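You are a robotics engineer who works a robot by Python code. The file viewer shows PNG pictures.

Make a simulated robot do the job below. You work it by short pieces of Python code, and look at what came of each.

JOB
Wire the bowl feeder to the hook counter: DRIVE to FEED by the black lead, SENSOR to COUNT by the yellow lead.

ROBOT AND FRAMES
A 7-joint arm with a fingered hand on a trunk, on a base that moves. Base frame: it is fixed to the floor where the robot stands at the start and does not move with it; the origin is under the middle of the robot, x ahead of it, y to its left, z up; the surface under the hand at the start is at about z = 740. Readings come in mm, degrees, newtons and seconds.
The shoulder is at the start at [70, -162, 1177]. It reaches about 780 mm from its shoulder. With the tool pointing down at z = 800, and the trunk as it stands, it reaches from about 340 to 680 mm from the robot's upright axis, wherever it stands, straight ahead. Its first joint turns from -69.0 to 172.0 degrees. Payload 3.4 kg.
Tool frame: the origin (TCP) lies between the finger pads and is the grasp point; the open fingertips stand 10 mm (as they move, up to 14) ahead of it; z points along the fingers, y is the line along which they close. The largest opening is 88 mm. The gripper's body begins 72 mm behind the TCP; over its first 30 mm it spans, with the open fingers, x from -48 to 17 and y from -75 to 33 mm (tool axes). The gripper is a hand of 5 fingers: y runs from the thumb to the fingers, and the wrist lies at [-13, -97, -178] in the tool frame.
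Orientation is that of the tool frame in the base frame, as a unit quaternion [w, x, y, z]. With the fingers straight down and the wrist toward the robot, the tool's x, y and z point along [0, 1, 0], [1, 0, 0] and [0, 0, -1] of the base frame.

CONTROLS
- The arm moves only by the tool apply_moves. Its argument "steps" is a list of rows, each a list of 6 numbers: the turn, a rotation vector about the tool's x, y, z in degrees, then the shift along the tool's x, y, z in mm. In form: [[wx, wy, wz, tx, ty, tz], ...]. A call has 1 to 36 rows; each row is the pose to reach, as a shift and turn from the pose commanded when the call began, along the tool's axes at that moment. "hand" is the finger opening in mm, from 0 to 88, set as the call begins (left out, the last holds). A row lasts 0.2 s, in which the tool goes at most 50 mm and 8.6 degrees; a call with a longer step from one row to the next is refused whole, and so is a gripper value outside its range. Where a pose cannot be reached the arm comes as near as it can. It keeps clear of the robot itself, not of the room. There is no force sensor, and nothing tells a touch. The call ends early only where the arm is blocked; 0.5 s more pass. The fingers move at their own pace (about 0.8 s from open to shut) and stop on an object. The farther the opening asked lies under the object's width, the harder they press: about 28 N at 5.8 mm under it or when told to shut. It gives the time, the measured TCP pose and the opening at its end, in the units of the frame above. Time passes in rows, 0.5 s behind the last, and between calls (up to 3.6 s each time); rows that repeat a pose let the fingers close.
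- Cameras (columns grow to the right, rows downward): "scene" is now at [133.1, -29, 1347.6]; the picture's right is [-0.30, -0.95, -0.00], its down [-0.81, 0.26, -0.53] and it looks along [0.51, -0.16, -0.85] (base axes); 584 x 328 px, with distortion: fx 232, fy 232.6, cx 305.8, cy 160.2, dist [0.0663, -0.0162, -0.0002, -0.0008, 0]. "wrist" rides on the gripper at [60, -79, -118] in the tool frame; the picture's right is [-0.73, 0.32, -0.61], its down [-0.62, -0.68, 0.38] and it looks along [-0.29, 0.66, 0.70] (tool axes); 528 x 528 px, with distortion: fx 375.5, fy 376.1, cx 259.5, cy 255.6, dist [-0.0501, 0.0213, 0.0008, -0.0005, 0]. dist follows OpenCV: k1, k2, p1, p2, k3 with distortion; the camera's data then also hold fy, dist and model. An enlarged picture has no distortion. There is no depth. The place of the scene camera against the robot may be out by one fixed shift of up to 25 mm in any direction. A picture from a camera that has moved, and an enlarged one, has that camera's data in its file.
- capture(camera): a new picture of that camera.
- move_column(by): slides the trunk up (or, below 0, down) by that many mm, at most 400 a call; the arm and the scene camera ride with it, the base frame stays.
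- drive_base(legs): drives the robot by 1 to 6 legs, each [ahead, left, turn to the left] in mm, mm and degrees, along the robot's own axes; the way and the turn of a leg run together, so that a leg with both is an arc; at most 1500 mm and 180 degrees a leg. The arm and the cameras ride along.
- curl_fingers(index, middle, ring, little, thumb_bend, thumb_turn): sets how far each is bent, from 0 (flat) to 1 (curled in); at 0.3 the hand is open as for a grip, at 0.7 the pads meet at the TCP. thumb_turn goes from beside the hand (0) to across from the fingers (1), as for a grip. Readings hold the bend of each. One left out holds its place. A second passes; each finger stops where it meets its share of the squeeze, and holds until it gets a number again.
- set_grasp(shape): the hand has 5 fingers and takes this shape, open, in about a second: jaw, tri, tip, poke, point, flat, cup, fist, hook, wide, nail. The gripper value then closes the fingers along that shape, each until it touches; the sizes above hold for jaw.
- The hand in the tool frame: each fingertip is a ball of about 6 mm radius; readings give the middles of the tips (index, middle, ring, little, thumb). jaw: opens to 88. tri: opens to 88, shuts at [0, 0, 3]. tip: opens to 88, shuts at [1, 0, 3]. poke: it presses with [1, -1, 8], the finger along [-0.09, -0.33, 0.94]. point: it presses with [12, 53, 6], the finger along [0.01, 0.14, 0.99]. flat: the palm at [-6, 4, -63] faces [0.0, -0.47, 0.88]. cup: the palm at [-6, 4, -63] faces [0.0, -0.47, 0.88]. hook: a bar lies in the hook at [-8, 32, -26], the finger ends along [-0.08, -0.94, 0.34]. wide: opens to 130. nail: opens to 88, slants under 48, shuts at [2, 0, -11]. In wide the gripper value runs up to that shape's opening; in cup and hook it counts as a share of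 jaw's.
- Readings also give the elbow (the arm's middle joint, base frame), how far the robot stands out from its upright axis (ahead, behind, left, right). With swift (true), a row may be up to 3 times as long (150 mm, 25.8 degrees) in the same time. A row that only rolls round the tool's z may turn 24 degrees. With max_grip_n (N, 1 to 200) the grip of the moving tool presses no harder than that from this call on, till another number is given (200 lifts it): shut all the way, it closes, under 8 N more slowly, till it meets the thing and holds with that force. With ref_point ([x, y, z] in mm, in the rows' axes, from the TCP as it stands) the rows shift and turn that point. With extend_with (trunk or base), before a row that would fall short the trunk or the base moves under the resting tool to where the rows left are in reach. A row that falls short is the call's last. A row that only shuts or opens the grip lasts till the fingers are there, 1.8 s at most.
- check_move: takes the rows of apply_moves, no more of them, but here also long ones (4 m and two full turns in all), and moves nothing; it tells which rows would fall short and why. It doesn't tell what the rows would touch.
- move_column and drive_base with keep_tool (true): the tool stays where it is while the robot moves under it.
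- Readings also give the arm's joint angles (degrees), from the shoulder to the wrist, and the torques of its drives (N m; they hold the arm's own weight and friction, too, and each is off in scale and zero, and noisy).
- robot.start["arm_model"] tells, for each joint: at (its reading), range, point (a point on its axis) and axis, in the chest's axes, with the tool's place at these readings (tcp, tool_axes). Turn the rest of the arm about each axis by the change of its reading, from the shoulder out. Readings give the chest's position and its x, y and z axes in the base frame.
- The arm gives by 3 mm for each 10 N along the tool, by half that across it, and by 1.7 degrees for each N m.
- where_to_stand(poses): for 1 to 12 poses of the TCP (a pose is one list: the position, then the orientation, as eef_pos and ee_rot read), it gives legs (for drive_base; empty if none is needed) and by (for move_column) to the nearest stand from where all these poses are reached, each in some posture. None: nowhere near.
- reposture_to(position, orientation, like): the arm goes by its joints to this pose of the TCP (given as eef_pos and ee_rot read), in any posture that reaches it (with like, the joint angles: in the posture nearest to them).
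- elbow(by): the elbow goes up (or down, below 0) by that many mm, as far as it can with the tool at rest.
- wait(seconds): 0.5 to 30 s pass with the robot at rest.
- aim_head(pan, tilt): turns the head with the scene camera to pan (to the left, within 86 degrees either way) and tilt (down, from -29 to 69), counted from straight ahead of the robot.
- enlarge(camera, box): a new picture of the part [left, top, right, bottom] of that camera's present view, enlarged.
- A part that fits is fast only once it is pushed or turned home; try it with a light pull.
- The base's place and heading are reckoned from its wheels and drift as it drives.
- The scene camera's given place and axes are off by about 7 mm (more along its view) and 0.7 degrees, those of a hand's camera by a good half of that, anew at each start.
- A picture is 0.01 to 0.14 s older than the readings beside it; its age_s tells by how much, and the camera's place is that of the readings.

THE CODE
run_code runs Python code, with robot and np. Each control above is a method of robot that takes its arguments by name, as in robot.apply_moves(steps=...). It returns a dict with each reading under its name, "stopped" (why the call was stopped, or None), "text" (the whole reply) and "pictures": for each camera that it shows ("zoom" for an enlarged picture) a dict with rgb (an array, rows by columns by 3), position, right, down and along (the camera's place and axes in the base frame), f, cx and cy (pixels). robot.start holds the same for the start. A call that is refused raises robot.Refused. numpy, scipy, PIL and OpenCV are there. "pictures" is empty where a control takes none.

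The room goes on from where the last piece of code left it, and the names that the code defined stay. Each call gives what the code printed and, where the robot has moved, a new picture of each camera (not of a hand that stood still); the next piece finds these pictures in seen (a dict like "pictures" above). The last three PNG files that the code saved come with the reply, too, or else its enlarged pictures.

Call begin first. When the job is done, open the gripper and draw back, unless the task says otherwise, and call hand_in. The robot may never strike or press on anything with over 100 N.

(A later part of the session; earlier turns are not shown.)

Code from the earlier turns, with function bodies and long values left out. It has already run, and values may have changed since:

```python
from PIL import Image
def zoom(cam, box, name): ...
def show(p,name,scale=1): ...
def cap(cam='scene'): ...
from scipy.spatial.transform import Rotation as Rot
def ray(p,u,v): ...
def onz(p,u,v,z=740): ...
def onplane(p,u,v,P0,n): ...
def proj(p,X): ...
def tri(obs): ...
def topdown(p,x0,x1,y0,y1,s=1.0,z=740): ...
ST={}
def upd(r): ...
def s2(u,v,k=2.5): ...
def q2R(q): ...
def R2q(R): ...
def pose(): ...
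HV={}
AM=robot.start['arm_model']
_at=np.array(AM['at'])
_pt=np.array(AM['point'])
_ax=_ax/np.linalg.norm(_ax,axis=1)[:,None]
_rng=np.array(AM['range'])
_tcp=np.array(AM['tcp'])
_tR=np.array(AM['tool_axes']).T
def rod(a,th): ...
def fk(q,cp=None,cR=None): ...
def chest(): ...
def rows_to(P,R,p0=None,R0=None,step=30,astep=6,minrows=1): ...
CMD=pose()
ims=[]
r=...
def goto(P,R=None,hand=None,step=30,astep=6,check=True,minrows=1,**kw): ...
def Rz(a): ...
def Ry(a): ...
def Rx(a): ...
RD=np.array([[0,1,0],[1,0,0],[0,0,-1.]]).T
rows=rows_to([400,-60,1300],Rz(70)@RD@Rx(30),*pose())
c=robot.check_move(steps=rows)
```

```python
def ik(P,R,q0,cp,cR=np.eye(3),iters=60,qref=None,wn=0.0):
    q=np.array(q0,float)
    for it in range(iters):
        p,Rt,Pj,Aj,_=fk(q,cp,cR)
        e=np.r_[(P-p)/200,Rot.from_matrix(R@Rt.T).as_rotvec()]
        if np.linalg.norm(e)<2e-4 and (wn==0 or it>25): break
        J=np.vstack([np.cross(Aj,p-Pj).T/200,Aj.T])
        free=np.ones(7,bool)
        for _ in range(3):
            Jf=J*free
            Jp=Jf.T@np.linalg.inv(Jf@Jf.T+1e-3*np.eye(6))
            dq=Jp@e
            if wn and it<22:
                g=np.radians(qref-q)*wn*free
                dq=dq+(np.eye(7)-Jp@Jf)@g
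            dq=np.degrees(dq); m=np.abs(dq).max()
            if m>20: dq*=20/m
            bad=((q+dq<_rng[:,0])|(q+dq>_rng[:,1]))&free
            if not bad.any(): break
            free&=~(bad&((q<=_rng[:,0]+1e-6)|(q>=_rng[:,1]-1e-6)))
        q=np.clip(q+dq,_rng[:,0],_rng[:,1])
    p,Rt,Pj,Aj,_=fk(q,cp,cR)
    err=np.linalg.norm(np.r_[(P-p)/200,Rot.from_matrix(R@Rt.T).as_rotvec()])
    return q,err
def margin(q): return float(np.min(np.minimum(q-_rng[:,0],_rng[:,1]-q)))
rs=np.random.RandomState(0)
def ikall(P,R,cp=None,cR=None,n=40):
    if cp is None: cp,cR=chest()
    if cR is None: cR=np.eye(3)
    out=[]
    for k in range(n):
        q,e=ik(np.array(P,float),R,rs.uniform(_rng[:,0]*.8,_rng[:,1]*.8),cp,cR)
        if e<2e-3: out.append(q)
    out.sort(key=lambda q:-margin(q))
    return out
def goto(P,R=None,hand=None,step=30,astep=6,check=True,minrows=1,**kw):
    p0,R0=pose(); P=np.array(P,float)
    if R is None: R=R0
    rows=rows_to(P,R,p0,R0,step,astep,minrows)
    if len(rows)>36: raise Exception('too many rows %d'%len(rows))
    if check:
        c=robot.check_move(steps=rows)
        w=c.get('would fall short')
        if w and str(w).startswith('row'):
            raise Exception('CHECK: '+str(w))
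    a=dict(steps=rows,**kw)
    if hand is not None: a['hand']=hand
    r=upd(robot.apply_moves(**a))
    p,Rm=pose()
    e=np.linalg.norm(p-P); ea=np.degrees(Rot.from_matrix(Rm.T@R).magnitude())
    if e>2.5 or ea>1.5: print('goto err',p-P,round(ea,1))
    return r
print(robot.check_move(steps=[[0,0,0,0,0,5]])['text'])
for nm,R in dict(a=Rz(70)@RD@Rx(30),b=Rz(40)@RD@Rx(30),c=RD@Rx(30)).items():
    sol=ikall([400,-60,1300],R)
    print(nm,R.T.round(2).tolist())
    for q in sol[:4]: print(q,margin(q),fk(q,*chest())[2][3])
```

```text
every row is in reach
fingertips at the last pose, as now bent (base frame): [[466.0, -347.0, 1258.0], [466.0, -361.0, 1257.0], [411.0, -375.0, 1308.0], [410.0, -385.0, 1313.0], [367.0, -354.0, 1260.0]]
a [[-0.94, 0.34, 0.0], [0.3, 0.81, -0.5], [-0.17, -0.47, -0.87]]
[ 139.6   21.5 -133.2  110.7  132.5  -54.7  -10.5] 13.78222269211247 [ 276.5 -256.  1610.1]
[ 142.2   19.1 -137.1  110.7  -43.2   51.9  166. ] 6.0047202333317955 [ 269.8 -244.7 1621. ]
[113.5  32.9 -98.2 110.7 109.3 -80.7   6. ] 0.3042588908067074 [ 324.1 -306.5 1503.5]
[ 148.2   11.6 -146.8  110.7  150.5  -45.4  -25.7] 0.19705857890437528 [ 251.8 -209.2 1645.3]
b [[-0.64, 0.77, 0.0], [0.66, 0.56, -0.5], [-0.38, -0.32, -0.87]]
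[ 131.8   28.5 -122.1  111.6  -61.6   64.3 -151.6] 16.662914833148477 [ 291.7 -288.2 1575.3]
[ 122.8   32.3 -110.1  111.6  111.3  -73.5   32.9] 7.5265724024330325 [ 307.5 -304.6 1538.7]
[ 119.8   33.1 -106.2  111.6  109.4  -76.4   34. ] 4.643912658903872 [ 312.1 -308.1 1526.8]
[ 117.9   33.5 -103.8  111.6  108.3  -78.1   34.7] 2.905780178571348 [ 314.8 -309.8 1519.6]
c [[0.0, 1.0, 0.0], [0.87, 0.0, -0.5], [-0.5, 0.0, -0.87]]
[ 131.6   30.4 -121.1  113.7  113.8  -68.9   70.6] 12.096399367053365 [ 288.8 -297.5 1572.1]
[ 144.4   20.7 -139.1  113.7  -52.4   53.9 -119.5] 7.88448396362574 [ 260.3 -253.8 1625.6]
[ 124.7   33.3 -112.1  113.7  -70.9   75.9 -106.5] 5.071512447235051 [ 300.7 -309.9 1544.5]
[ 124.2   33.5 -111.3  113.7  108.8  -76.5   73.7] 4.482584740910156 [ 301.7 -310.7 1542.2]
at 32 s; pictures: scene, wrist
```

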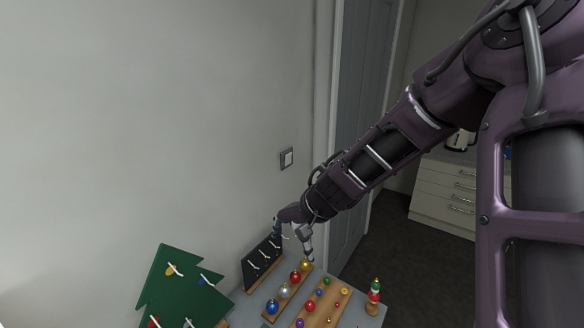

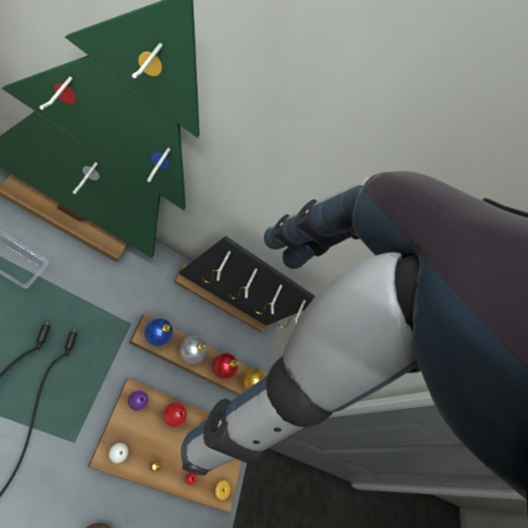

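```python
for cz in [1398,1280]:
  for P in ([430,-330,930],[400,50,930]):
    for yaw in (-80,0,90):
        R=Rz(yaw)@RD
        sol=ikall(P,R,np.array([0.7,-2.9,cz]),n=25)
        print(cz,P,yaw)
        for q in sol[:3]: print('   ',q,round(margin(q)),fk(q,np.array([0.7,-2.9,cz]))[2][3])
```

```text
1398 [430, -330, 930] -80
    [  77.8   40.7 -137.9   89.6   50.5  -67.3  157. ] 9 [ 307.4 -349.1 1326. ]
    [  16.5  -15.4   36.1   89.5  130.7   68.8 -130.3] 8 [ 178.7  -96.9 1114.9]
    [  13.3  -10.5   28.5   89.5  135.    73.8 -125.4] 7 [ 165.6 -120.1 1106. ]
1398 [430, -330, 930] 0
    [ 25.5  65.7 -67.4  94.2  18.9 -29.5  64.3] 50 [ 145.4 -433.4 1267.4]
    [ 46.4  67.  -95.9  94.2   8.8 -27.1  84.5] 50 [ 174.9 -435.7 1295.6]
    [ 17.   63.7 -55.1  94.2  22.8 -31.3  55.4] 50 [ 132.1 -429.3 1252.9]
1398 [430, -330, 930] 90
    [  59.8   51.3 -107.8   49.9  -31.5   58.5   57.8] 23 [ 251.5 -386.5 1283.3]
    [  57.2   51.7 -101.8   49.9  143.7  -59.6 -120.3] 20 [ 246.8 -387.6 1278.3]
    [ 53.2  52.  -92.9  49.9 -43.2  61.4  62.3] 20 [ 240.  -388.5 1270.4]
1398 [400, 50, 930] -80
    [  72.6  -19.8 -139.1   62.5   86.9  -81.   171.4] 0 [ 335.4  -40.2 1292.4]
    [  75.2  -23.  -145.6   62.5  -86.    76.2   -8.7] 0 [ 333.4  -26.8 1304.4]
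    [  72.6  -19.8 -139.1   62.5  -93.1   81.    -8.6] 0 [ 335.4  -40.2 1292.3]
1398 [400, 50, 930] 0
    [  74.9   -1.6 -138.9   96.9 -153.4   69.5  -43.8] 8 [ 362.5 -134.7 1297. ]
    [ -6.3 -15.2 -25.3  96.9 -31.3 -63.2  25.1] 8 [  63.7  -70.2 1102. ]
    [  6.7   2.5 -47.3  96.9 -20.9 -74.6  49.7] 6 [ 125.8 -155.6 1093.1]
1398 [400, 50, 930] 90
    [ 47.8  23.4 -87.   83.8  74.8 -40.7 -37.8] 40 [ 289.9 -259.3 1201.6]
    [ 45.3  23.2 -83.   83.8  73.  -43.3 -38.9] 38 [ 282.6 -258.4 1193.3]
    [ 39.4  22.1 -73.7  83.8  68.7 -49.4 -41.8] 32 [ 265.  -253.6 1174.5]
1280 [430, -330, 930] -80
    [ 100.2   48.2 -143.4  108.9 -122.3   76.1  -26.8] 4 [ 289.9 -381.  1297.1]
    [  98.7   49.4 -140.9  108.9 -123.2   77.7  -27.9] 3 [ 286.  -385.2 1291.5]
    [101.6 -18.  145.9 108.9  -0.9  -5.  -89.2] 1 [ 367.9  -81.8 1317.3]
1280 [430, -330, 930] 0
    [  9.4  74.4 -34.3 113.5  38.4 -45.8  46.8] 30 [ 109.9 -455.6 1187.5]
    [ 30.   78.9 -59.7 113.5  35.9 -41.3  55.5] 30 [ 124.8 -460.8 1215.6]
    [ 57.9  80.2 -91.4 113.6  32.9 -37.9  63.3] 30 [ 138.4 -461.9 1237.5]
1280 [430, -330, 930] 90
    [  72.9   66.5 -101.9   74.9  -47.3   62.5   78.5] 18 [ 211.1 -434.5 1231.6]
    [  88.2   63.6 -126.2   74.9  145.8  -57.1 -108.7] 18 [ 227.9 -428.7 1259. ]
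    [  71.9   66.6 -100.3   74.9  131.9  -62.9 -101.1] 18 [ 210.2 -434.6 1229.8]
1280 [400, 50, 930] -80
    [  96.3  -18.7 -135.5   84.4  -78.9   80.7   -4. ] 0 [ 357.3  -44.2 1291.2]
    [  96.1  -18.5 -135.3   84.4  -79.2   81.    -3.9] 0 [ 357.7  -45.  1290.4]
    [  96.1  -18.5 -135.3   84.4  -79.2   81.    -3.9] 0 [ 357.7  -45.  1290.4]
1280 [400, 50, 930] 0
    [  96.5   -2.2 -135.9  116.3   40.3  -71.4  140.3] 10 [ 378.8 -130.4 1295. ]
    [  98.7   -4.5 -138.2  116.3   41.   -69.   143.2] 9 [ 376.8 -118.9 1305.5]
    [  99.7   -5.7 -139.4  116.3 -138.6   67.8  -35.3] 8 [ 375.4 -113.  1310.5]
1280 [400, 50, 930] 90
    [  90.2   21.2 -126.8  103.3   90.1  -17.6  -13.1] 20 [ 366.9 -252.8 1264.3]
    [ 42.3  24.7 -61.7 103.3  66.  -68.5 -28.3] 13 [ 276.4 -268.9 1074.2]
    [ 34.9  20.1 -51.  103.3  61.1 -77.  -32.8] 4 [ 255.6 -248.3 1046.6]
at 32 s; pictures: none, as the robot has not moved
```

```python
def jpath(q1,n=10):
    q0=np.array(ST['joint angles']); 
    for s in np.linspace(0,1,n+1):
        p,R,Pj,_,_=fk(q0+(q1-q0)*s,*chest()); print(round(s,2),'tcp',p,'elbow',Pj[3],'wrist',Pj[5])
P=np.array([400,-330,1050.])
q,e=ik(P,RD,[25.5,65.7,-67.4,94.2,18.9,-29.5,64.3],*chest()); print(q,e)
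jpath(q,6)
r=upd(robot.reposture_to(position=P.tolist(),orientation=R2q(RD),like=q.tolist()))
print(r['text'])
upd(robot.aim_head(pan=-35,tilt=50))
```

```text
[ 30.2  84.2 -64.7 119.3  29.9 -39.3  63.4] 0.00016185514633206693
0.0 tcp [ 417.6 -352.6 1267.5] elbow [ 145.2 -342.  1639.5] wrist [ 320.2 -365.1 1445.1]
0.17 tcp [ 404.8 -398.2 1250.9] elbow [ 111.  -386.6 1608.3] wrist [ 295.1 -399.6 1421.5]
0.33 tcp [ 391.3 -425.1 1218.2] elbow [  85.4 -423.  1565.4] wrist [ 276.9 -419.5 1385.8]
0.5 tcp [ 382.4 -430.8 1174.9] elbow [  71.5 -449.9 1514.2] wrist [ 268.8 -423.5 1342.9]
0.67 tcp [ 381.1 -415.  1128.1] elbow [  70.9 -466.4 1459. ] wrist [ 271.6 -411.2 1298.8]
0.83 tcp [ 387.6 -380.  1084.6] elbow [  84.  -472.1 1404.4] wrist [ 284.  -383.6 1259. ]
1.0 tcp [ 400. -330. 1050.] elbow [ 109.7 -467.  1354.7] wrist [ 303.1 -342.6 1227.8]
time: 34.7
eef_pos: [400.7, -329.9, 1049.3]
ee_rot: [-0.001, 0.708, 0.707, -0.002]
gripper_width: 82.7
shape: tri
bend: [0.3, 0.3, 0.95, 0.96, 0.34, 0.97]
fingertips: [[7.3, 49.3, 1.8], [-6.9, 49.4, 3.7], [-20.8, -6.2, -47.4], [-30.9, -7.0, -52.1], [0.8, -49.9, 1.1]]
joint angles: [26.0, 83.5, -59.9, 119.5, 30.3, -40.6, 62.5]
joint torques: [5.1, 8.85, 8.16, 0.73, -0.26, 0.41, -0.08]
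elbow: [109.3, -468.8, 1348.9]
trunk travel left (down, up): [-884.0, 56.0]
robot x, y, heading: [1.2, 1.7, -0.0]
stands out: [463.0, 261.0, 261.0, 535.0]
chest position: [-0.3, -4.0, 1398.7]
chest axes: [[1.0, 0.0, 0.0], [0.0, 1.0, 0.0024], [0.0, -0.0024, 1.0]]
head pan, tilt: [-48.0, 25.1]
at 36 s; pictures: scene, wrist
```

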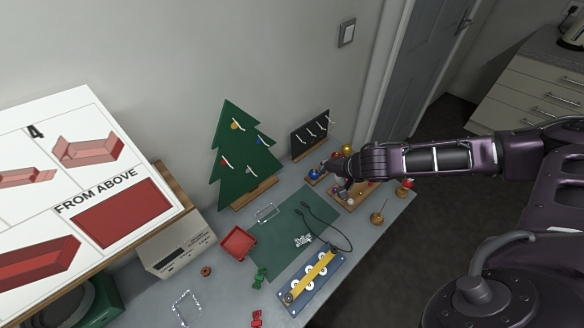

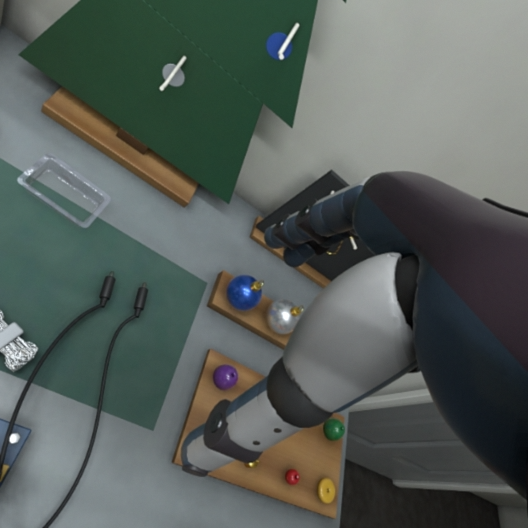

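```python
import pickle
W=cap('wrist'); p,R=pose()
CT0=R.T@(W['position']-p); CR0=R.T@np.c_[W['right'],W['down'],W['along']]
print(CT0,CR0.round(4).tolist())
VIEWS=[]
def wv():
    w=cap('wrist'); w=dict(w); w['tp'],w['tR']=pose(); VIEWS.append(w); return w
def viewpose(T,R,dist,uv=(160,230)):
    d=np.array([(uv[0]-259.5)/375.5,(uv[1]-255.6)/376.1,1]); d/=np.linalg.norm(d)
    return np.array(T)-R@(CT0+CR0@d*dist)
wv()
T=[470,-250,745]
for yaw,rx,ry,dist in [(0,-20,0,330),(35,-15,0,300),(70,-10,0,300),(70,15,-10,350),(30,20,0,380),(-25,0,15,330),(0,-10,25,300)]:
    R=Rz(yaw)@RD@Rx(rx)@Ry(ry); P=viewpose(T,R,dist)
    q,e=ik(P,R,ST['joint angles'],*chest())
    print(yaw,rx,ry,P,round(e,4),q,fk(q,*chest())[2][5])
```

```text
[  60.   -80.4 -119.2] [[-0.7264, -0.6232, -0.2897], [0.3219, -0.6809, 0.6579], [-0.6073, 0.3846, 0.6952]]
0 -20 0 [ 310.9 -292.5  841.3] 0.0 [-10.   53.4 -55.7  86.5 -72.4 -37.8 133.7] [ 159.  -305.1  975.3]
35 -15 0 [ 391.6 -358.7  836.3] 0.0001 [ 14.   49.6 -56.2  45.3  -8.2  36.6  52.1] [ 284.4 -449.1  983. ]
70 -10 0 [ 471.  -376.1  846.9] 0.3616 [  44.4   31.6 -145.8    3.9   39.2   77.1   44.5] [ 402.9 -454.1 1036.6]
70 15 -10 [ 454.3 -330.7  938.3] 0.0001 [ 45.4  59.2 -77.7  76.   92.4 -40.1 -68. ] [ 420.6 -369.3 1134.7]
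30 20 0 [ 425.6 -321.7  968.9] 0.0001 [ 40.7  63.5 -68.7  89.3  70.1 -49.5  -4.6] [ 405.7 -347.7 1169.1]
-25 0 15 [ 331.2 -272.   874. ] 0.0 [  0.6  60.3 -59.9 102.1 -19.5 -40.8 119.7] [ 218.7 -283.7 1042.5]
0 -10 25 [ 357.1 -341.1  817.4] 0.0 [ -1.5  43.  -31.3  48.9 -19.8  30.9  85.2] [ 234.6 -427.6  954.1]
at 36 s; pictures: none, as the robot has not moved
```

```python
for yaw,rx,ry,dist in [(0,-15,0,340),(35,-10,0,320),(65,12,-10,330),(30,20,0,350),(-25,0,15,330),(0,-5,20,340)]:
    R=Rz(yaw)@RD@Rx(rx)@Ry(ry); P=viewpose(T,R,dist)
    goto(P,R); upd(robot.wait(seconds=0.5)); w=wv(); p,Rm=pose()
    print(p,Rm.T@(w['position']-p),ST['joint angles'],ST['chest position'])
def mosaic(ims,name,n=3):
    ims=[i['rgb'] if isinstance(i,dict) else i for i in ims]
    while len(ims)%n: ims.append(np.zeros_like(ims[0]))
    Image.fromarray(np.vstack([np.hstack(ims[k:k+n]) for k in range(0,len(ims),n)])).save(name+'.png')
mosaic(VIEWS[-6:],'a')
```

```text
goto err [ 1.   2.3 -0.7] 0.3
[ 313.6 -289.8  860.3] [  60.7  -79.8 -118.3] [-6.7, 59.3, -59.5, 96.0, -56.0, -38.3, 121.6] [-0.4, -3.4, 1395.6]
goto err [ 0.1 -2.4  2.6] 0.3
[ 385.9 -363.8  863.2] [  60.5  -79.7 -117.1] [-3.8, 44.2, -11.7, 62.7, -70.7, 39.3, 91.8] [1.0, -4.1, 1397.7]
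goto err [-2.5  0.8 -1.7] 0.3
[ 447.3 -331.2  914.1] [  59.9  -79.7 -116.7] [20.1, 50.4, -36.9, 73.7, -103.7, 51.5, 109.6] [-0.4, -2.3, 1396.9]
[ 435.9 -319.4  940.8] [  59.8  -79.5 -117.3] [21.0, 50.7, -35.5, 82.7, -120.7, 61.8, 163.9] [-0.4, -2.3, 1396.9]
[ 331.  -270.7  875.1] [  58.3  -79.5 -117.4] [-18.5, -3.9, 28.6, 102.9, -155.9, 49.2, 173.4] [0.3, -0.5, 1397.1]
[ 336.5 -342.9  861.6] [  60.4  -80.7 -117.8] [-15.4, 21.7, 24.3, 76.9, -106.4, 50.3, 133.6] [-1.3, -2.6, 1397.1]
at 51 s; pictures: scene, wrist, a.png
```

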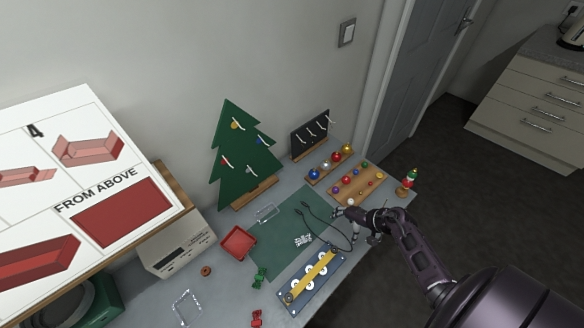

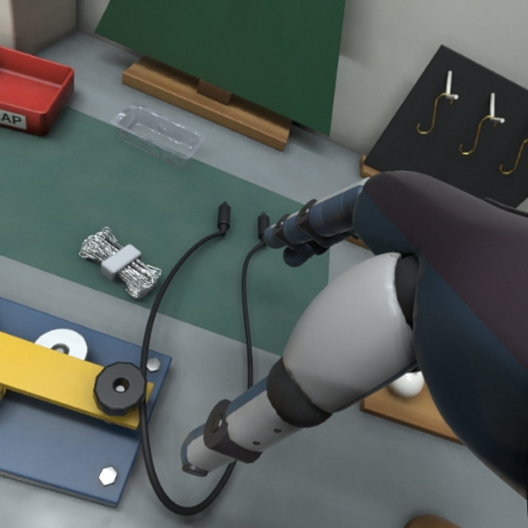

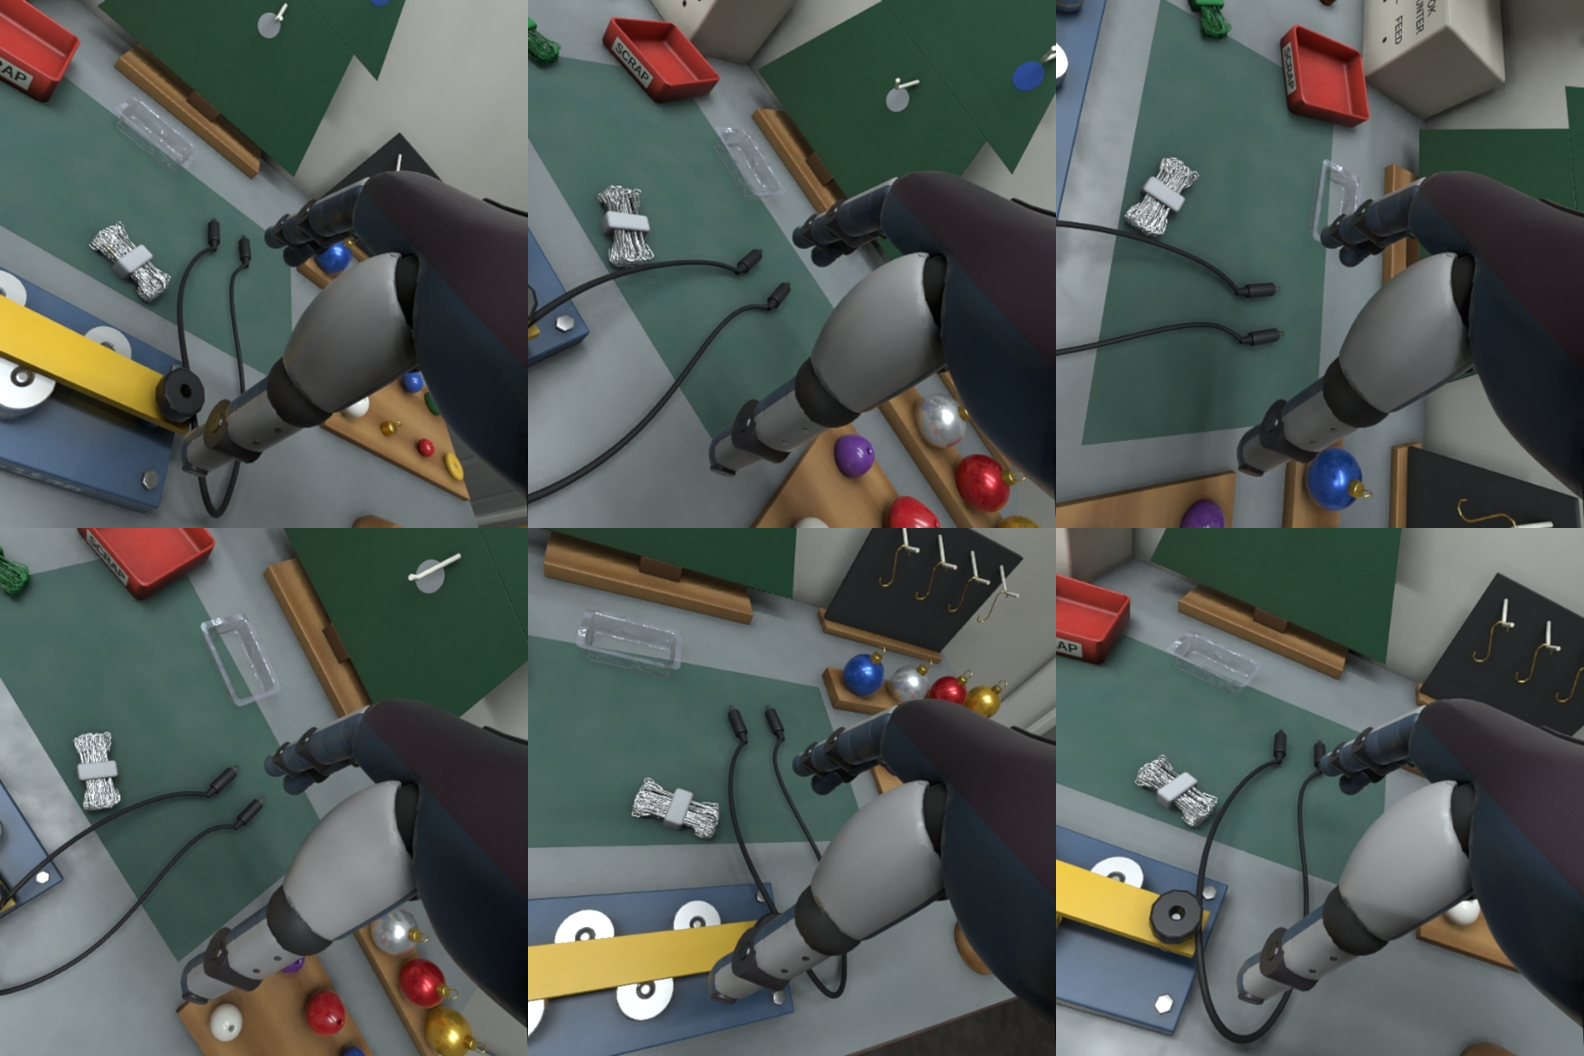

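```python
def zw(X,half=44,name=None,cam='wrist',base=None):
    w=base if base is not None else cap(cam)
    u,v=proj(w,X)[0] if len(X)==3 else X
    H,Wd=w['rgb'].shape[:2]; hx=half*Wd/H
    u=min(max(u,hx),Wd-hx); v=min(max(v,half),H-half)
    z=dict(robot.enlarge(camera=cam,box=[int(round(u-hx)),int(round(v-half)),int(round(u+hx)),int(round(v+half))])['pictures']['zoom'])
    z['tp'],z['tR']=pose()
    if name: show(z,name)
    return z
k1=zw((130,390),70)
R=Rz(45)@RD@Rx(20); P=viewpose([515,-305,746],R,260,(170,270)); print(P)
goto(P,R); upd(robot.wait(seconds=0.5)); w=wv(); pz1=zw([515,-305,746],55,base=w)
R=Rz(0)@RD@Rx(20)@Ry(10); P=viewpose([515,-305,746],R,260,(170,270)); print(P)
goto(P,R); upd(robot.wait(seconds=0.5)); w=wv(); pz2=zw([515,-305,746],55,base=w)
mosaic([k1,pz1,pz2],'a')
print({k:v for k,v in pz1.items() if k!='rgb'})
```

```text
[ 515.9 -338.7  857.4]
Traceback (most recent call last):
  File "code15", line 13, in <module>
    goto(P,R); upd(robot.wait(seconds=0.5)); w=wv(); pz1=zw([515,-305,746],55,base=w)
    ~~~~^^^^^
  File "code10", line 46, in goto
    raise Exception('CHECK: '+str(w))
Exception: CHECK: row 10 (row 10: the arm is stretched; short by 17.0 mm and 5.0 degrees; the last pose is in reach with the trunk moved by -150.0 mm; with extend_with the robot looks for a place from which the rows are in reach)
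at 51 s; pictures: scene, wrist, 074_zoom.png
```

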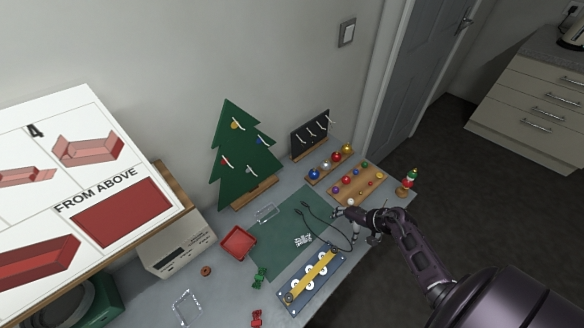

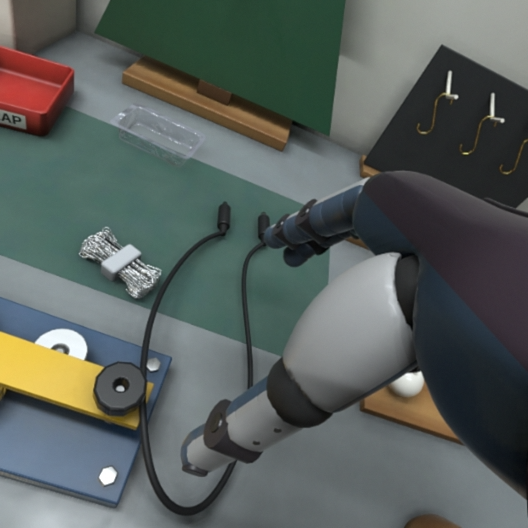

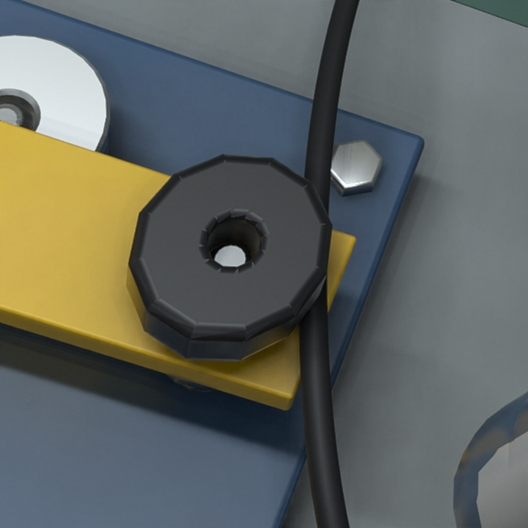

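```python
goto([380,-340,930],RD)
upd(robot.move_column(by=-90,keep_tool=True)); print(ST['joint angles'],ST['elbow'],ST['eef_pos'])
R=Rz(45)@RD@Rx(20); P=viewpose([515,-305,746],R,260,(170,270)); print(P)
goto(P,R); upd(robot.wait(seconds=0.5)); w=wv(); pz1=zw([515,-305,746],55,base=w)
R=Rz(0)@RD@Rx(20)@Ry(10); P=viewpose([515,-305,746],R,260,(170,270)); print(P)
goto(P,R); upd(robot.wait(seconds=0.5)); w=wv(); pz2=zw([515,-305,746],55,base=w)
mosaic([pz1,pz2],'a',2)
print({k:v for k,v in pz1.items() if k!='rgb'}); print(ST['joint angles'],ST['elbow'],ST['eef_pos'])
```

```text
goto err [-0.9 -0.4  2.3] 0.1
[-10.5, 21.4, 26.1, 117.8, -146.2, 78.6, 168.4] [45.9, -286.0, 1023.0] [379.2, -340.9, 932.2]
[ 515.9 -338.7  857.4]
goto err [ 0.2 -3.5 -2.4] 0.1
[ 489.9 -345.9  852. ]
goto err [-0.   3.9  2.6] 0.3
{'position': array([ 449. , -322.7,  993. ]), 'right': array([ 0.9, -0.2,  0.5]), 'down': array([-0.1, -1. , -0.1]), 'along': array([ 0.5,  0.1, -0.9]), 'f': 1784.9, 'cx': 682.4, 'cy': 209.6, 'age_s': 0.028, 'tp': array([ 516.2, -342.4,  855. ]), 'tR': array([[-0.7,  0.7, -0.2],
       [ 0.7,  0.7, -0.2],
       [ 0. , -0.3, -0.9]])}
[23.9, 32.2, -5.0, 63.8, -137.5, 73.3, 173.2] [204.0, -326.2, 1077.6] [489.8, -342.1, 854.2]
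at 60 s; pictures: scene, wrist, a.png
```

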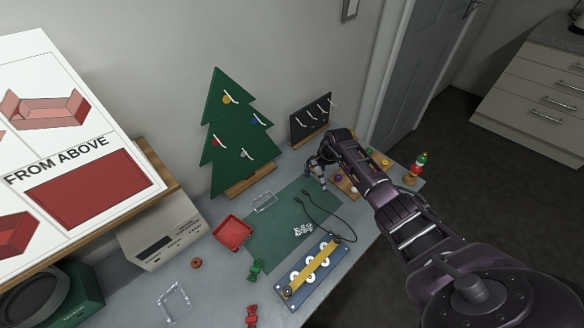

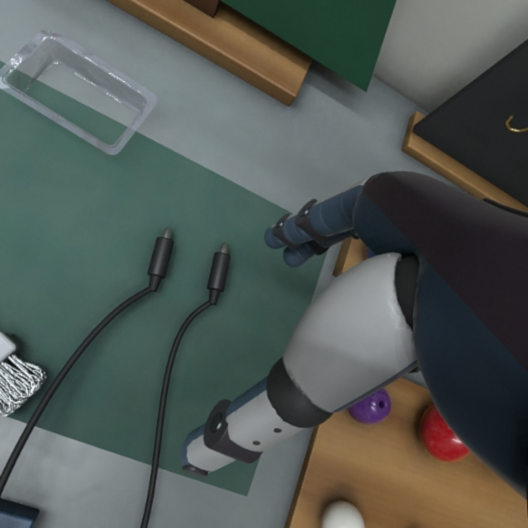

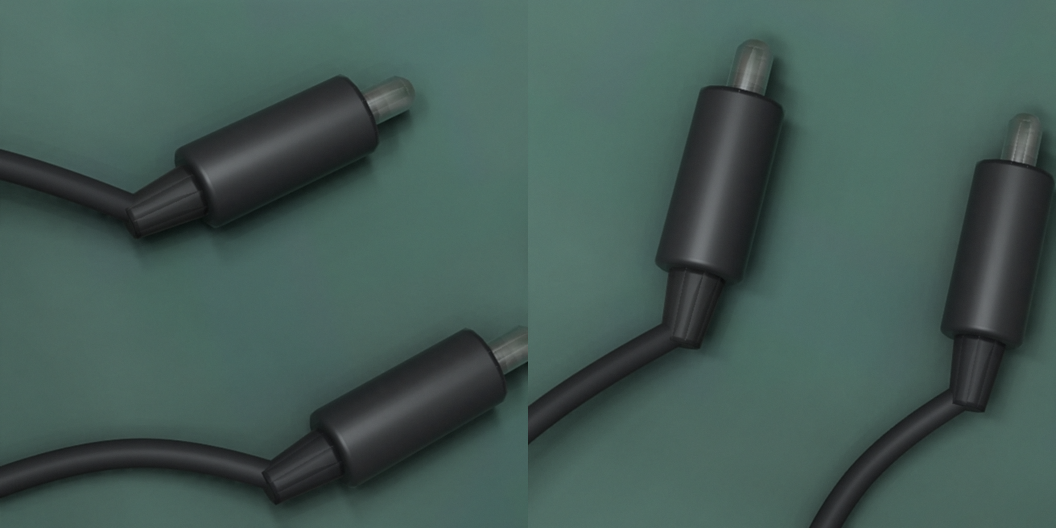

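```python
def repost(P,R,q):
    global CMD
    r=upd(robot.reposture_to(position=[float(x) for x in P],orientation=R2q(R),like=[float(x) for x in q]))
    CMD=(np.array(P,float),R.copy()); return r
def sync():
    global CMD
    CMD=pose()
def send(rows,hand=None,**kw):
    global CMD
    a=dict(steps=rows,**kw)
    if hand is not None: a['hand']=float(hand)
    r=upd(robot.apply_moves(**a))
    p0,R0=CMD; l=np.array(rows[-1])
    CMD=(p0+R0@l[3:],R0@Rot.from_rotvec(np.radians(l[:3])).as_matrix())
    p,Rm=pose(); ea=np.degrees(Rot.from_matrix(Rm.T@CMD[1]).magnitude())
    if r.get('stopped') or np.linalg.norm(p-CMD[0])>3 or ea>1.2: print('lag',p-CMD[0],round(ea,1),r.get('stopped'))
    return r
def goto(P=None,R=None,hand=None,step=30,astep=6,check=True,minrows=1,hold=0,**kw):
    p0,R0=CMD
    P=p0 if P is None else np.array(P,float)
    if R is None: R=R0
    rows=rows_to(P,R,p0,R0,step,astep,minrows)
    rows+= [rows[-1]]*hold
    if len(rows)>36: raise Exception('too many rows %d'%len(rows))
    if check:
        w=robot.check_move(steps=rows).get('would fall short')
        if w: raise Exception('CHECK: '+str(w))
    return send(rows,hand,**kw)
sync()
goto([420,-300,960],RD)
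R=Rz(45)@RD; P=np.array([420,-200,980.])
q,e=ik(P,R,[45,45,-80,95,60,-45,10],*chest()); print(q,e); jpath(q,6)
```

```text
Traceback (most recent call last):
  File "code17", line 31, in <module>
    goto([420,-300,960],RD)
    ~~~~^^^^^^^^^^^^^^^^^^^
  File "code17", line 28, in goto
    if w: raise Exception('CHECK: '+str(w))
          ^^^^^^^^^^^^^^^^^^^^^^^^^^^^^^^^^
Exception: CHECK: row 2, 3, 4, 5 (row 2: joint 6, 7 at its end (1 is at the shoulder); short by 15.0 mm and 2.0 degrees; another posture of the arm reaches the last pose; with extend_with the robot looks for a place from which the rows are in reach)
at 60 s; pictures: scene, wrist
```

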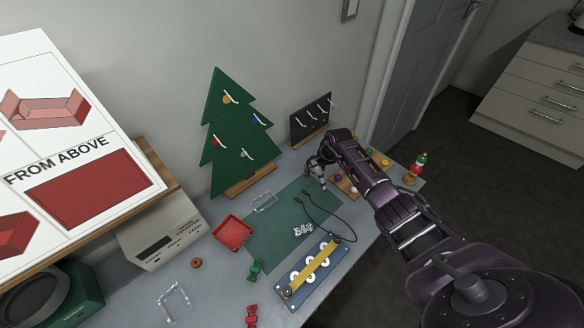

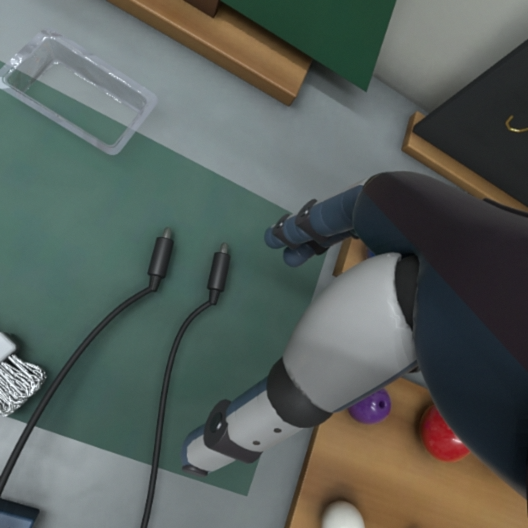

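```python
upd(robot.move_column(by=130)); sync(); print(ST['eef_pos'],ST['chest position'],ST['joint angles'])
R=Rz(45)@RD; P=np.array([400,-250,1050.])
for q0 in ([45,45,-80,95,60,-45,10],[20,50,-40,90,30,-40,30]):
    q,e=ik(P,R,q0,*chest()); print(q,e); jpath(q,8)
```

```text
[490.2, -342.4, 984.4] [0.5, -2.2, 1437.2] [24.0, 31.5, -3.8, 63.6, -138.4, 73.7, 172.4]
[ 43.2  74.2 -79.1 108.9  72.9 -25.6 -11.1] 2.8385721798234162e-05
0.0 tcp [ 490.  -340.   983.8] elbow [ 203.7 -321.4 1207.1] wrist [ 457.4 -382.9 1179.5]
0.12 tcp [ 545.3 -283.4 1045.5] elbow [ 206.7 -341.6 1224.4] wrist [ 467.4 -370.2 1211.6]
0.25 tcp [ 573.4 -230.2 1112.7] elbow [ 207.1 -360.9 1242.7] wrist [ 469.4 -355.2 1234. ]
0.38 tcp [ 583.9 -195.6 1171.4] elbow [ 204.7 -379.2 1261.6] wrist [ 464.1 -340.9 1247. ]
0.5 tcp [ 587.9 -186.1 1205.8] elbow [ 199.6 -396.4 1281. ] wrist [ 451.7 -329.4 1251.6]
0.62 tcp [ 586.  -197.9 1202.5] elbow [ 191.5 -412.5 1300.7] wrist [ 432.8 -322.3 1249.7]
0.75 tcp [ 563.6 -220.3 1160.6] elbow [ 180.6 -427.1 1320.6] wrist [ 407.6 -320.  1243.5]
0.88 tcp [ 502.9 -241.3 1098.8] elbow [ 166.8 -440.1 1340.4] wrist [ 376.6 -322.2 1235.5]
1.0 tcp [ 400. -250. 1050.] elbow [ 150.2 -451.2 1359.9] wrist [ 340.4 -327.4 1227.8]
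[ 25.1  72.1 -56.8 108.9  72.7 -31.8 -15.1] 6.325327520797356e-05
0.0 tcp [ 490.  -340.   983.8] elbow [ 203.7 -321.4 1207.1] wrist [ 457.4 -382.9 1179.5]
0.12 tcp [ 539.5 -291.8 1038.8] elbow [ 198.5 -341.5 1219.3] wrist [ 457.9 -378.4 1203.1]
0.25 tcp [ 569.  -249.7 1104.4] elbow [ 192.2 -360.6 1232.8] wrist [ 454.3 -370.4 1220.4]
0.38 tcp [ 583.7 -226.9 1164.7] elbow [ 185.  -378.6 1247.4] wrist [ 446.4 -360.6 1231.6]
0.5 tcp [ 590.9 -227.1 1200.2] elbow [ 176.7 -395.4 1263.2] wrist [ 434.1 -350.5 1237.1]
0.62 tcp [ 589.  -241.9 1196.2] elbow [ 167.5 -410.9 1280.2] wrist [ 417.2 -341.5 1238. ]
0.75 tcp [ 564.5 -257.  1153.7] elbow [ 157.3 -424.9 1298.2] wrist [ 395.8 -334.4 1235.7]
0.88 tcp [ 501.9 -261.  1093.7] elbow [ 146.3 -437.4 1317.2] wrist [ 370.  -329.7 1231.8]
1.0 tcp [ 400. -250. 1050.] elbow [ 134.4 -448.1 1337.1] wrist [ 340.4 -327.4 1227.8]
at 62 s; pictures: scene, wrist
```

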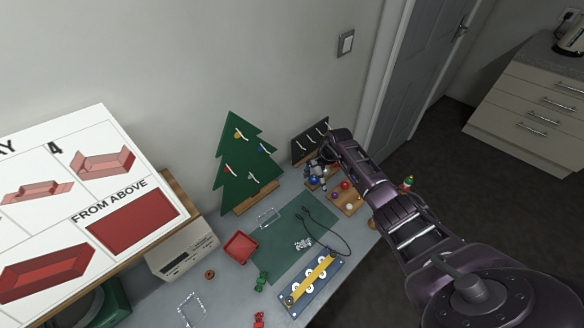

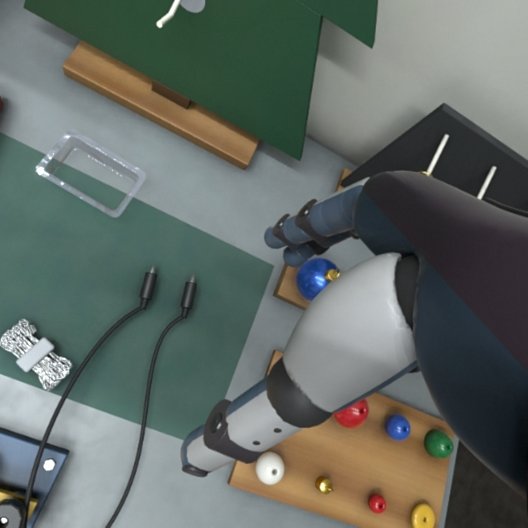

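```python
qg,e=ik(P,R,[45,45,-80,95,60,-45,10],*chest())
q0=np.array(ST['joint angles'])
def pathpts(qa,qb,n=8): return [fk(qa+(qb-qa)*s,*chest()) for s in np.linspace(0,1,n+1)]
best=[]
for k in range(1500):
    qm=np.array([rs.uniform(-10,45),rs.uniform(40,80),rs.uniform(-90,-10),rs.uniform(80,125),rs.uniform(-140,70),rs.uniform(-30,50),rs.uniform(0,170)])
    pp=pathpts(q0,qm,5)+pathpts(qm,qg,5); tc=np.array([x[0] for x in pp])
    if tc[:,2].min()<975 or tc[:,0].min()<300: continue
    best.append((tc[1:,0].max()+0.2*np.abs(qm-q0).sum()+0.2*np.abs(qm-qg).sum(),qm))
best.sort(key=lambda x:x[0]); qm=best[0][1]; print(qm)
for x in pathpts(q0,qm,5)+pathpts(qm,qg,5): print(x[0],x[2][3],x[2][5])
```

```text
[  1.1  54.4 -63.4  87.2  56.9  41.  148.7]
[ 490.  -340.   983.8] [ 203.7 -321.4 1207.1] [ 457.4 -382.9 1179.5]
[ 468.9 -223.9 1003.9] [ 180.6 -337.2 1206.4] [ 436.6 -358.8 1152. ]
[ 428.4 -144.3 1053.2] [ 156.9 -352.8 1208.7] [ 402.3 -335.1 1117. ]
[ 404.7 -120.3 1100.1] [ 133.  -368.  1214.2] [ 352.4 -315.3 1079.9]
[ 403.1 -143.9 1098.4] [ 109.4 -383.1 1223.5] [ 286.5 -301.9 1047.4]
[ 381.4 -192.4 1026.5] [  87.  -397.7 1236.7] [ 207.  -296.1 1026.4]
[ 381.4 -192.4 1026.5] [  87.  -397.7 1236.7] [ 207.  -296.1 1026.4]
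[ 404.6 -174.8 1030.8] [ 112.  -410.7 1257.1] [ 250.3 -303.  1061.6]
[ 414.4 -170.3 1029.6] [ 131.2 -422.6 1281. ] [ 285.3 -309.6 1100.9]
[ 414.3 -183.3 1028.5] [ 144.1 -433.4 1307.1] [ 311.8 -316.  1142.7]
[ 408.4 -212.1 1034. ] [ 150.4 -442.9 1333.9] [ 330.  -322.  1185.4]
[ 400. -250. 1050.] [ 150.2 -451.2 1359.9] [ 340.4 -327.4 1227.8]
at 62 s; pictures: none, as the robot has not moved
```

```python
pm,Rm_=fk(qm,*chest())[:2]
repost(pm,Rm_,qm); print(ST['joint angles'])
repost(P,R,qg); print(ST['joint angles'],ST['eef_pos'])
goto([400,-100,1000],Rz(55)@RD); print(ST['joint angles'])
upd(robot.move_column(by=-90)); sync(); print(ST['eef_pos'],ST['chest position'])
upd(robot.aim_head(pan=5,tilt=60))
```

```text
[0.3, 54.1, -62.2, 87.8, 56.7, 40.1, 148.2]
[43.8, 74.1, -79.6, 109.3, 72.0, -25.8, -10.0] [399.1, -250.3, 1050.6]
[38.6, 51.1, -77.7, 107.8, 46.4, -36.4, 6.6]
[400.0, -100.4, 912.0] [0.8, -2.1, 1347.6]
at 75 s; pictures: scene, wrist
```

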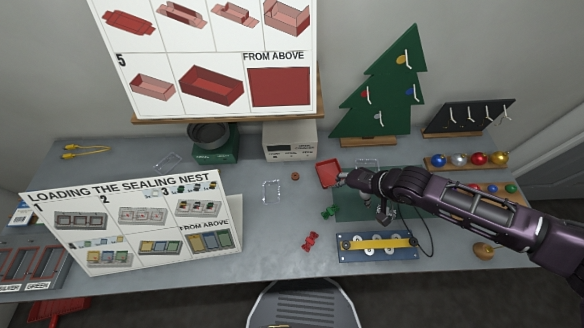

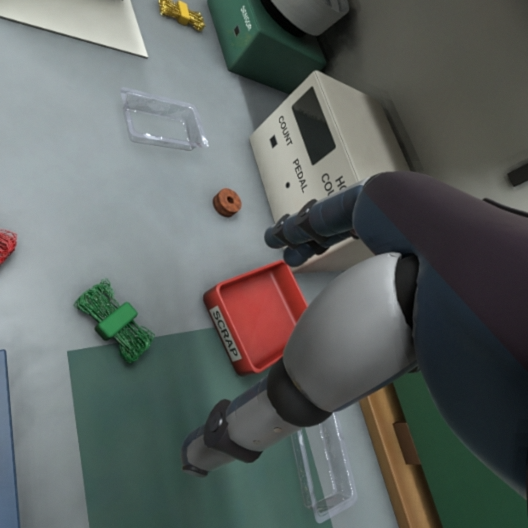

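```python
def plan(P,R):
    q,e=ik(np.array(P,float),R,ST['joint angles'],*chest()); x=fk(q,*chest())
    print('P',np.array(P),'err',round(e,3),'q',q,'elbow',x[2][3],'wrist',x[2][5],'cam',P+R@CT0)
CV=[]
cands=[([400,-20,850],Rz(25)@RD@Rx(-20)),([400,40,870],Rz(45)@RD@Rx(-15)),([440,100,870],Rz(80)@RD@Rx(-15)),([460,170,850],Rz(90)@RD@Rx(-20)@Ry(-10))]
for P,R in cands: plan(P,R)
P,R=cands[0]; goto(P,R,hand=25); w=wv(); CV.append(w)
P,R=cands[1]; goto(P,R); w=wv(); CV.append(w)
mosaic(CV,'a',2); print(ST['joint angles'],ST['elbow'])
```

```text
P [400 -20 850] err 0.0 q [ -0.7  24.5 -46.2  97.9 -20.8 -29.8  45.3] elbow [  87.  -271.2 1057.8] wrist [267.7 -95.6 984. ] cam [269.2 -14.8 934.5]
P [400  40 870] err 0.0 q [ 18.1  27.5 -64.6  97.9   6.  -32.6  28.4] elbow [ 171.1 -281.3 1079.5] wrist [ 310.2  -67.6 1016.7] cam [280.8   5.6 964.4]
P [440 100 870] err 0.0 q [ 48.4  17.5 -92.1  69.3 103.7 -20.2 -58.8] elbow [ 296.7 -227.1 1145.3] wrist [ 428.2  -39.7 1016.7] cam [362.1   3.5 964.4]
P [460 170 850] err 0.0 q [  63.4   -8.6 -147.    44.2   63.2   28.1   19. ] elbow [ 331.1  -99.7 1190.5] wrist [441.5  18.3 983.5] cam [380.2  57.8 923.1]
[17.5, 27.3, -64.3, 98.1, 5.3, -33.0, 28.4] [167.1, -284.5, 1079.9]
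at 77 s; pictures: scene, wrist, a.png
```

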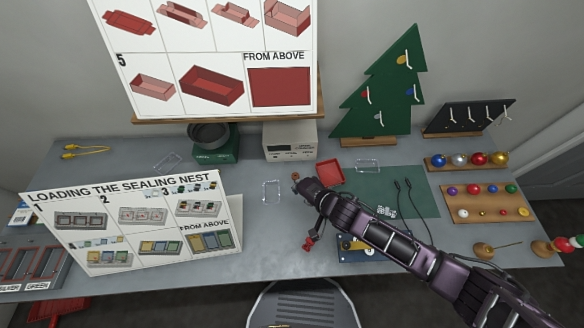

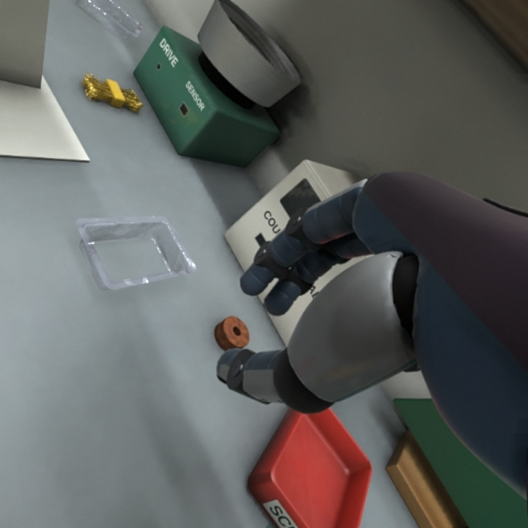

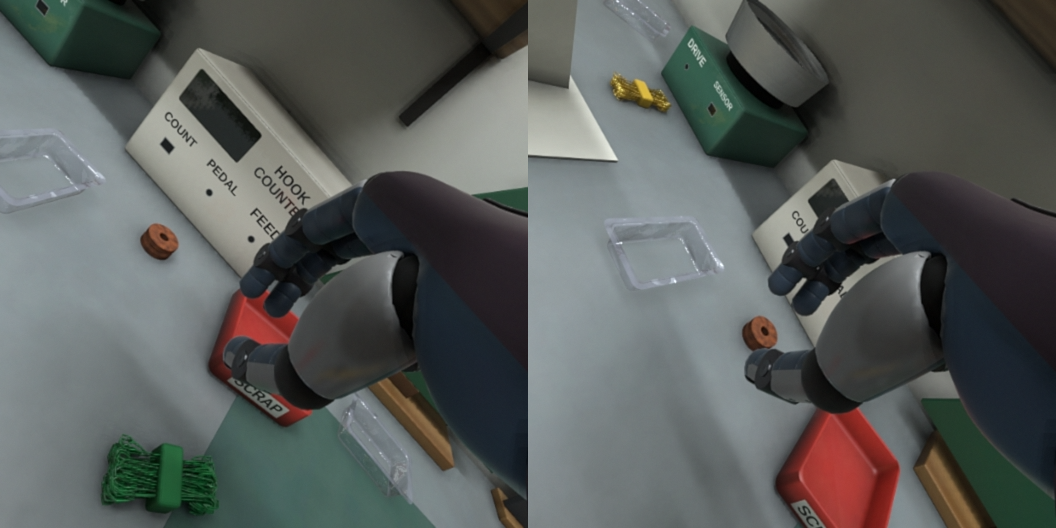

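```python
f1=zw((185,85),85,base=CV[1])
P,R=[450,90,860],Rz(75)@RD@Rx(-18); plan(P,R); goto(P,R); w=wv(); CV.append(w)
f2=zw([540,375,790],85,base=w)
P,R=[380,90,830],Rz(35)@RD@Rx(-25); plan(P,R); goto(P,R); w=wv(); CV.append(w)
f3=zw([540,375,790],85,base=w)
mosaic([f1,f2,f3],'a'); mosaic(CV[2:],'b',2); print(ST['joint angles'],ST['elbow'])
```

```text
P [450  90 860] err 0.0 q [  63.5   12.7 -126.5   67.    54.5   13.    17.8] elbow [ 337.  -206.6 1195.4] wrist [424.1 -55.3 999.2] cam [362.7  -4.  948.6]
P [380  90 830] err 0.0 q [ -6.2   4.4 -37.9  84.5 -11.5 -15.1  12.2] elbow [  59.4 -167.2 1037.6] wrist [253.7 -13.8 950.2] cam [244.6  68.4 904.1]
lag [-1.6  1.7 -2.3] 0.1 None
[-7.1, 2.7, -35.9, 83.5, -7.1, -14.5, 5.7] [56.1, -159.7, 1038.3]
at 82 s; pictures: scene, wrist, a.png, b.png
```

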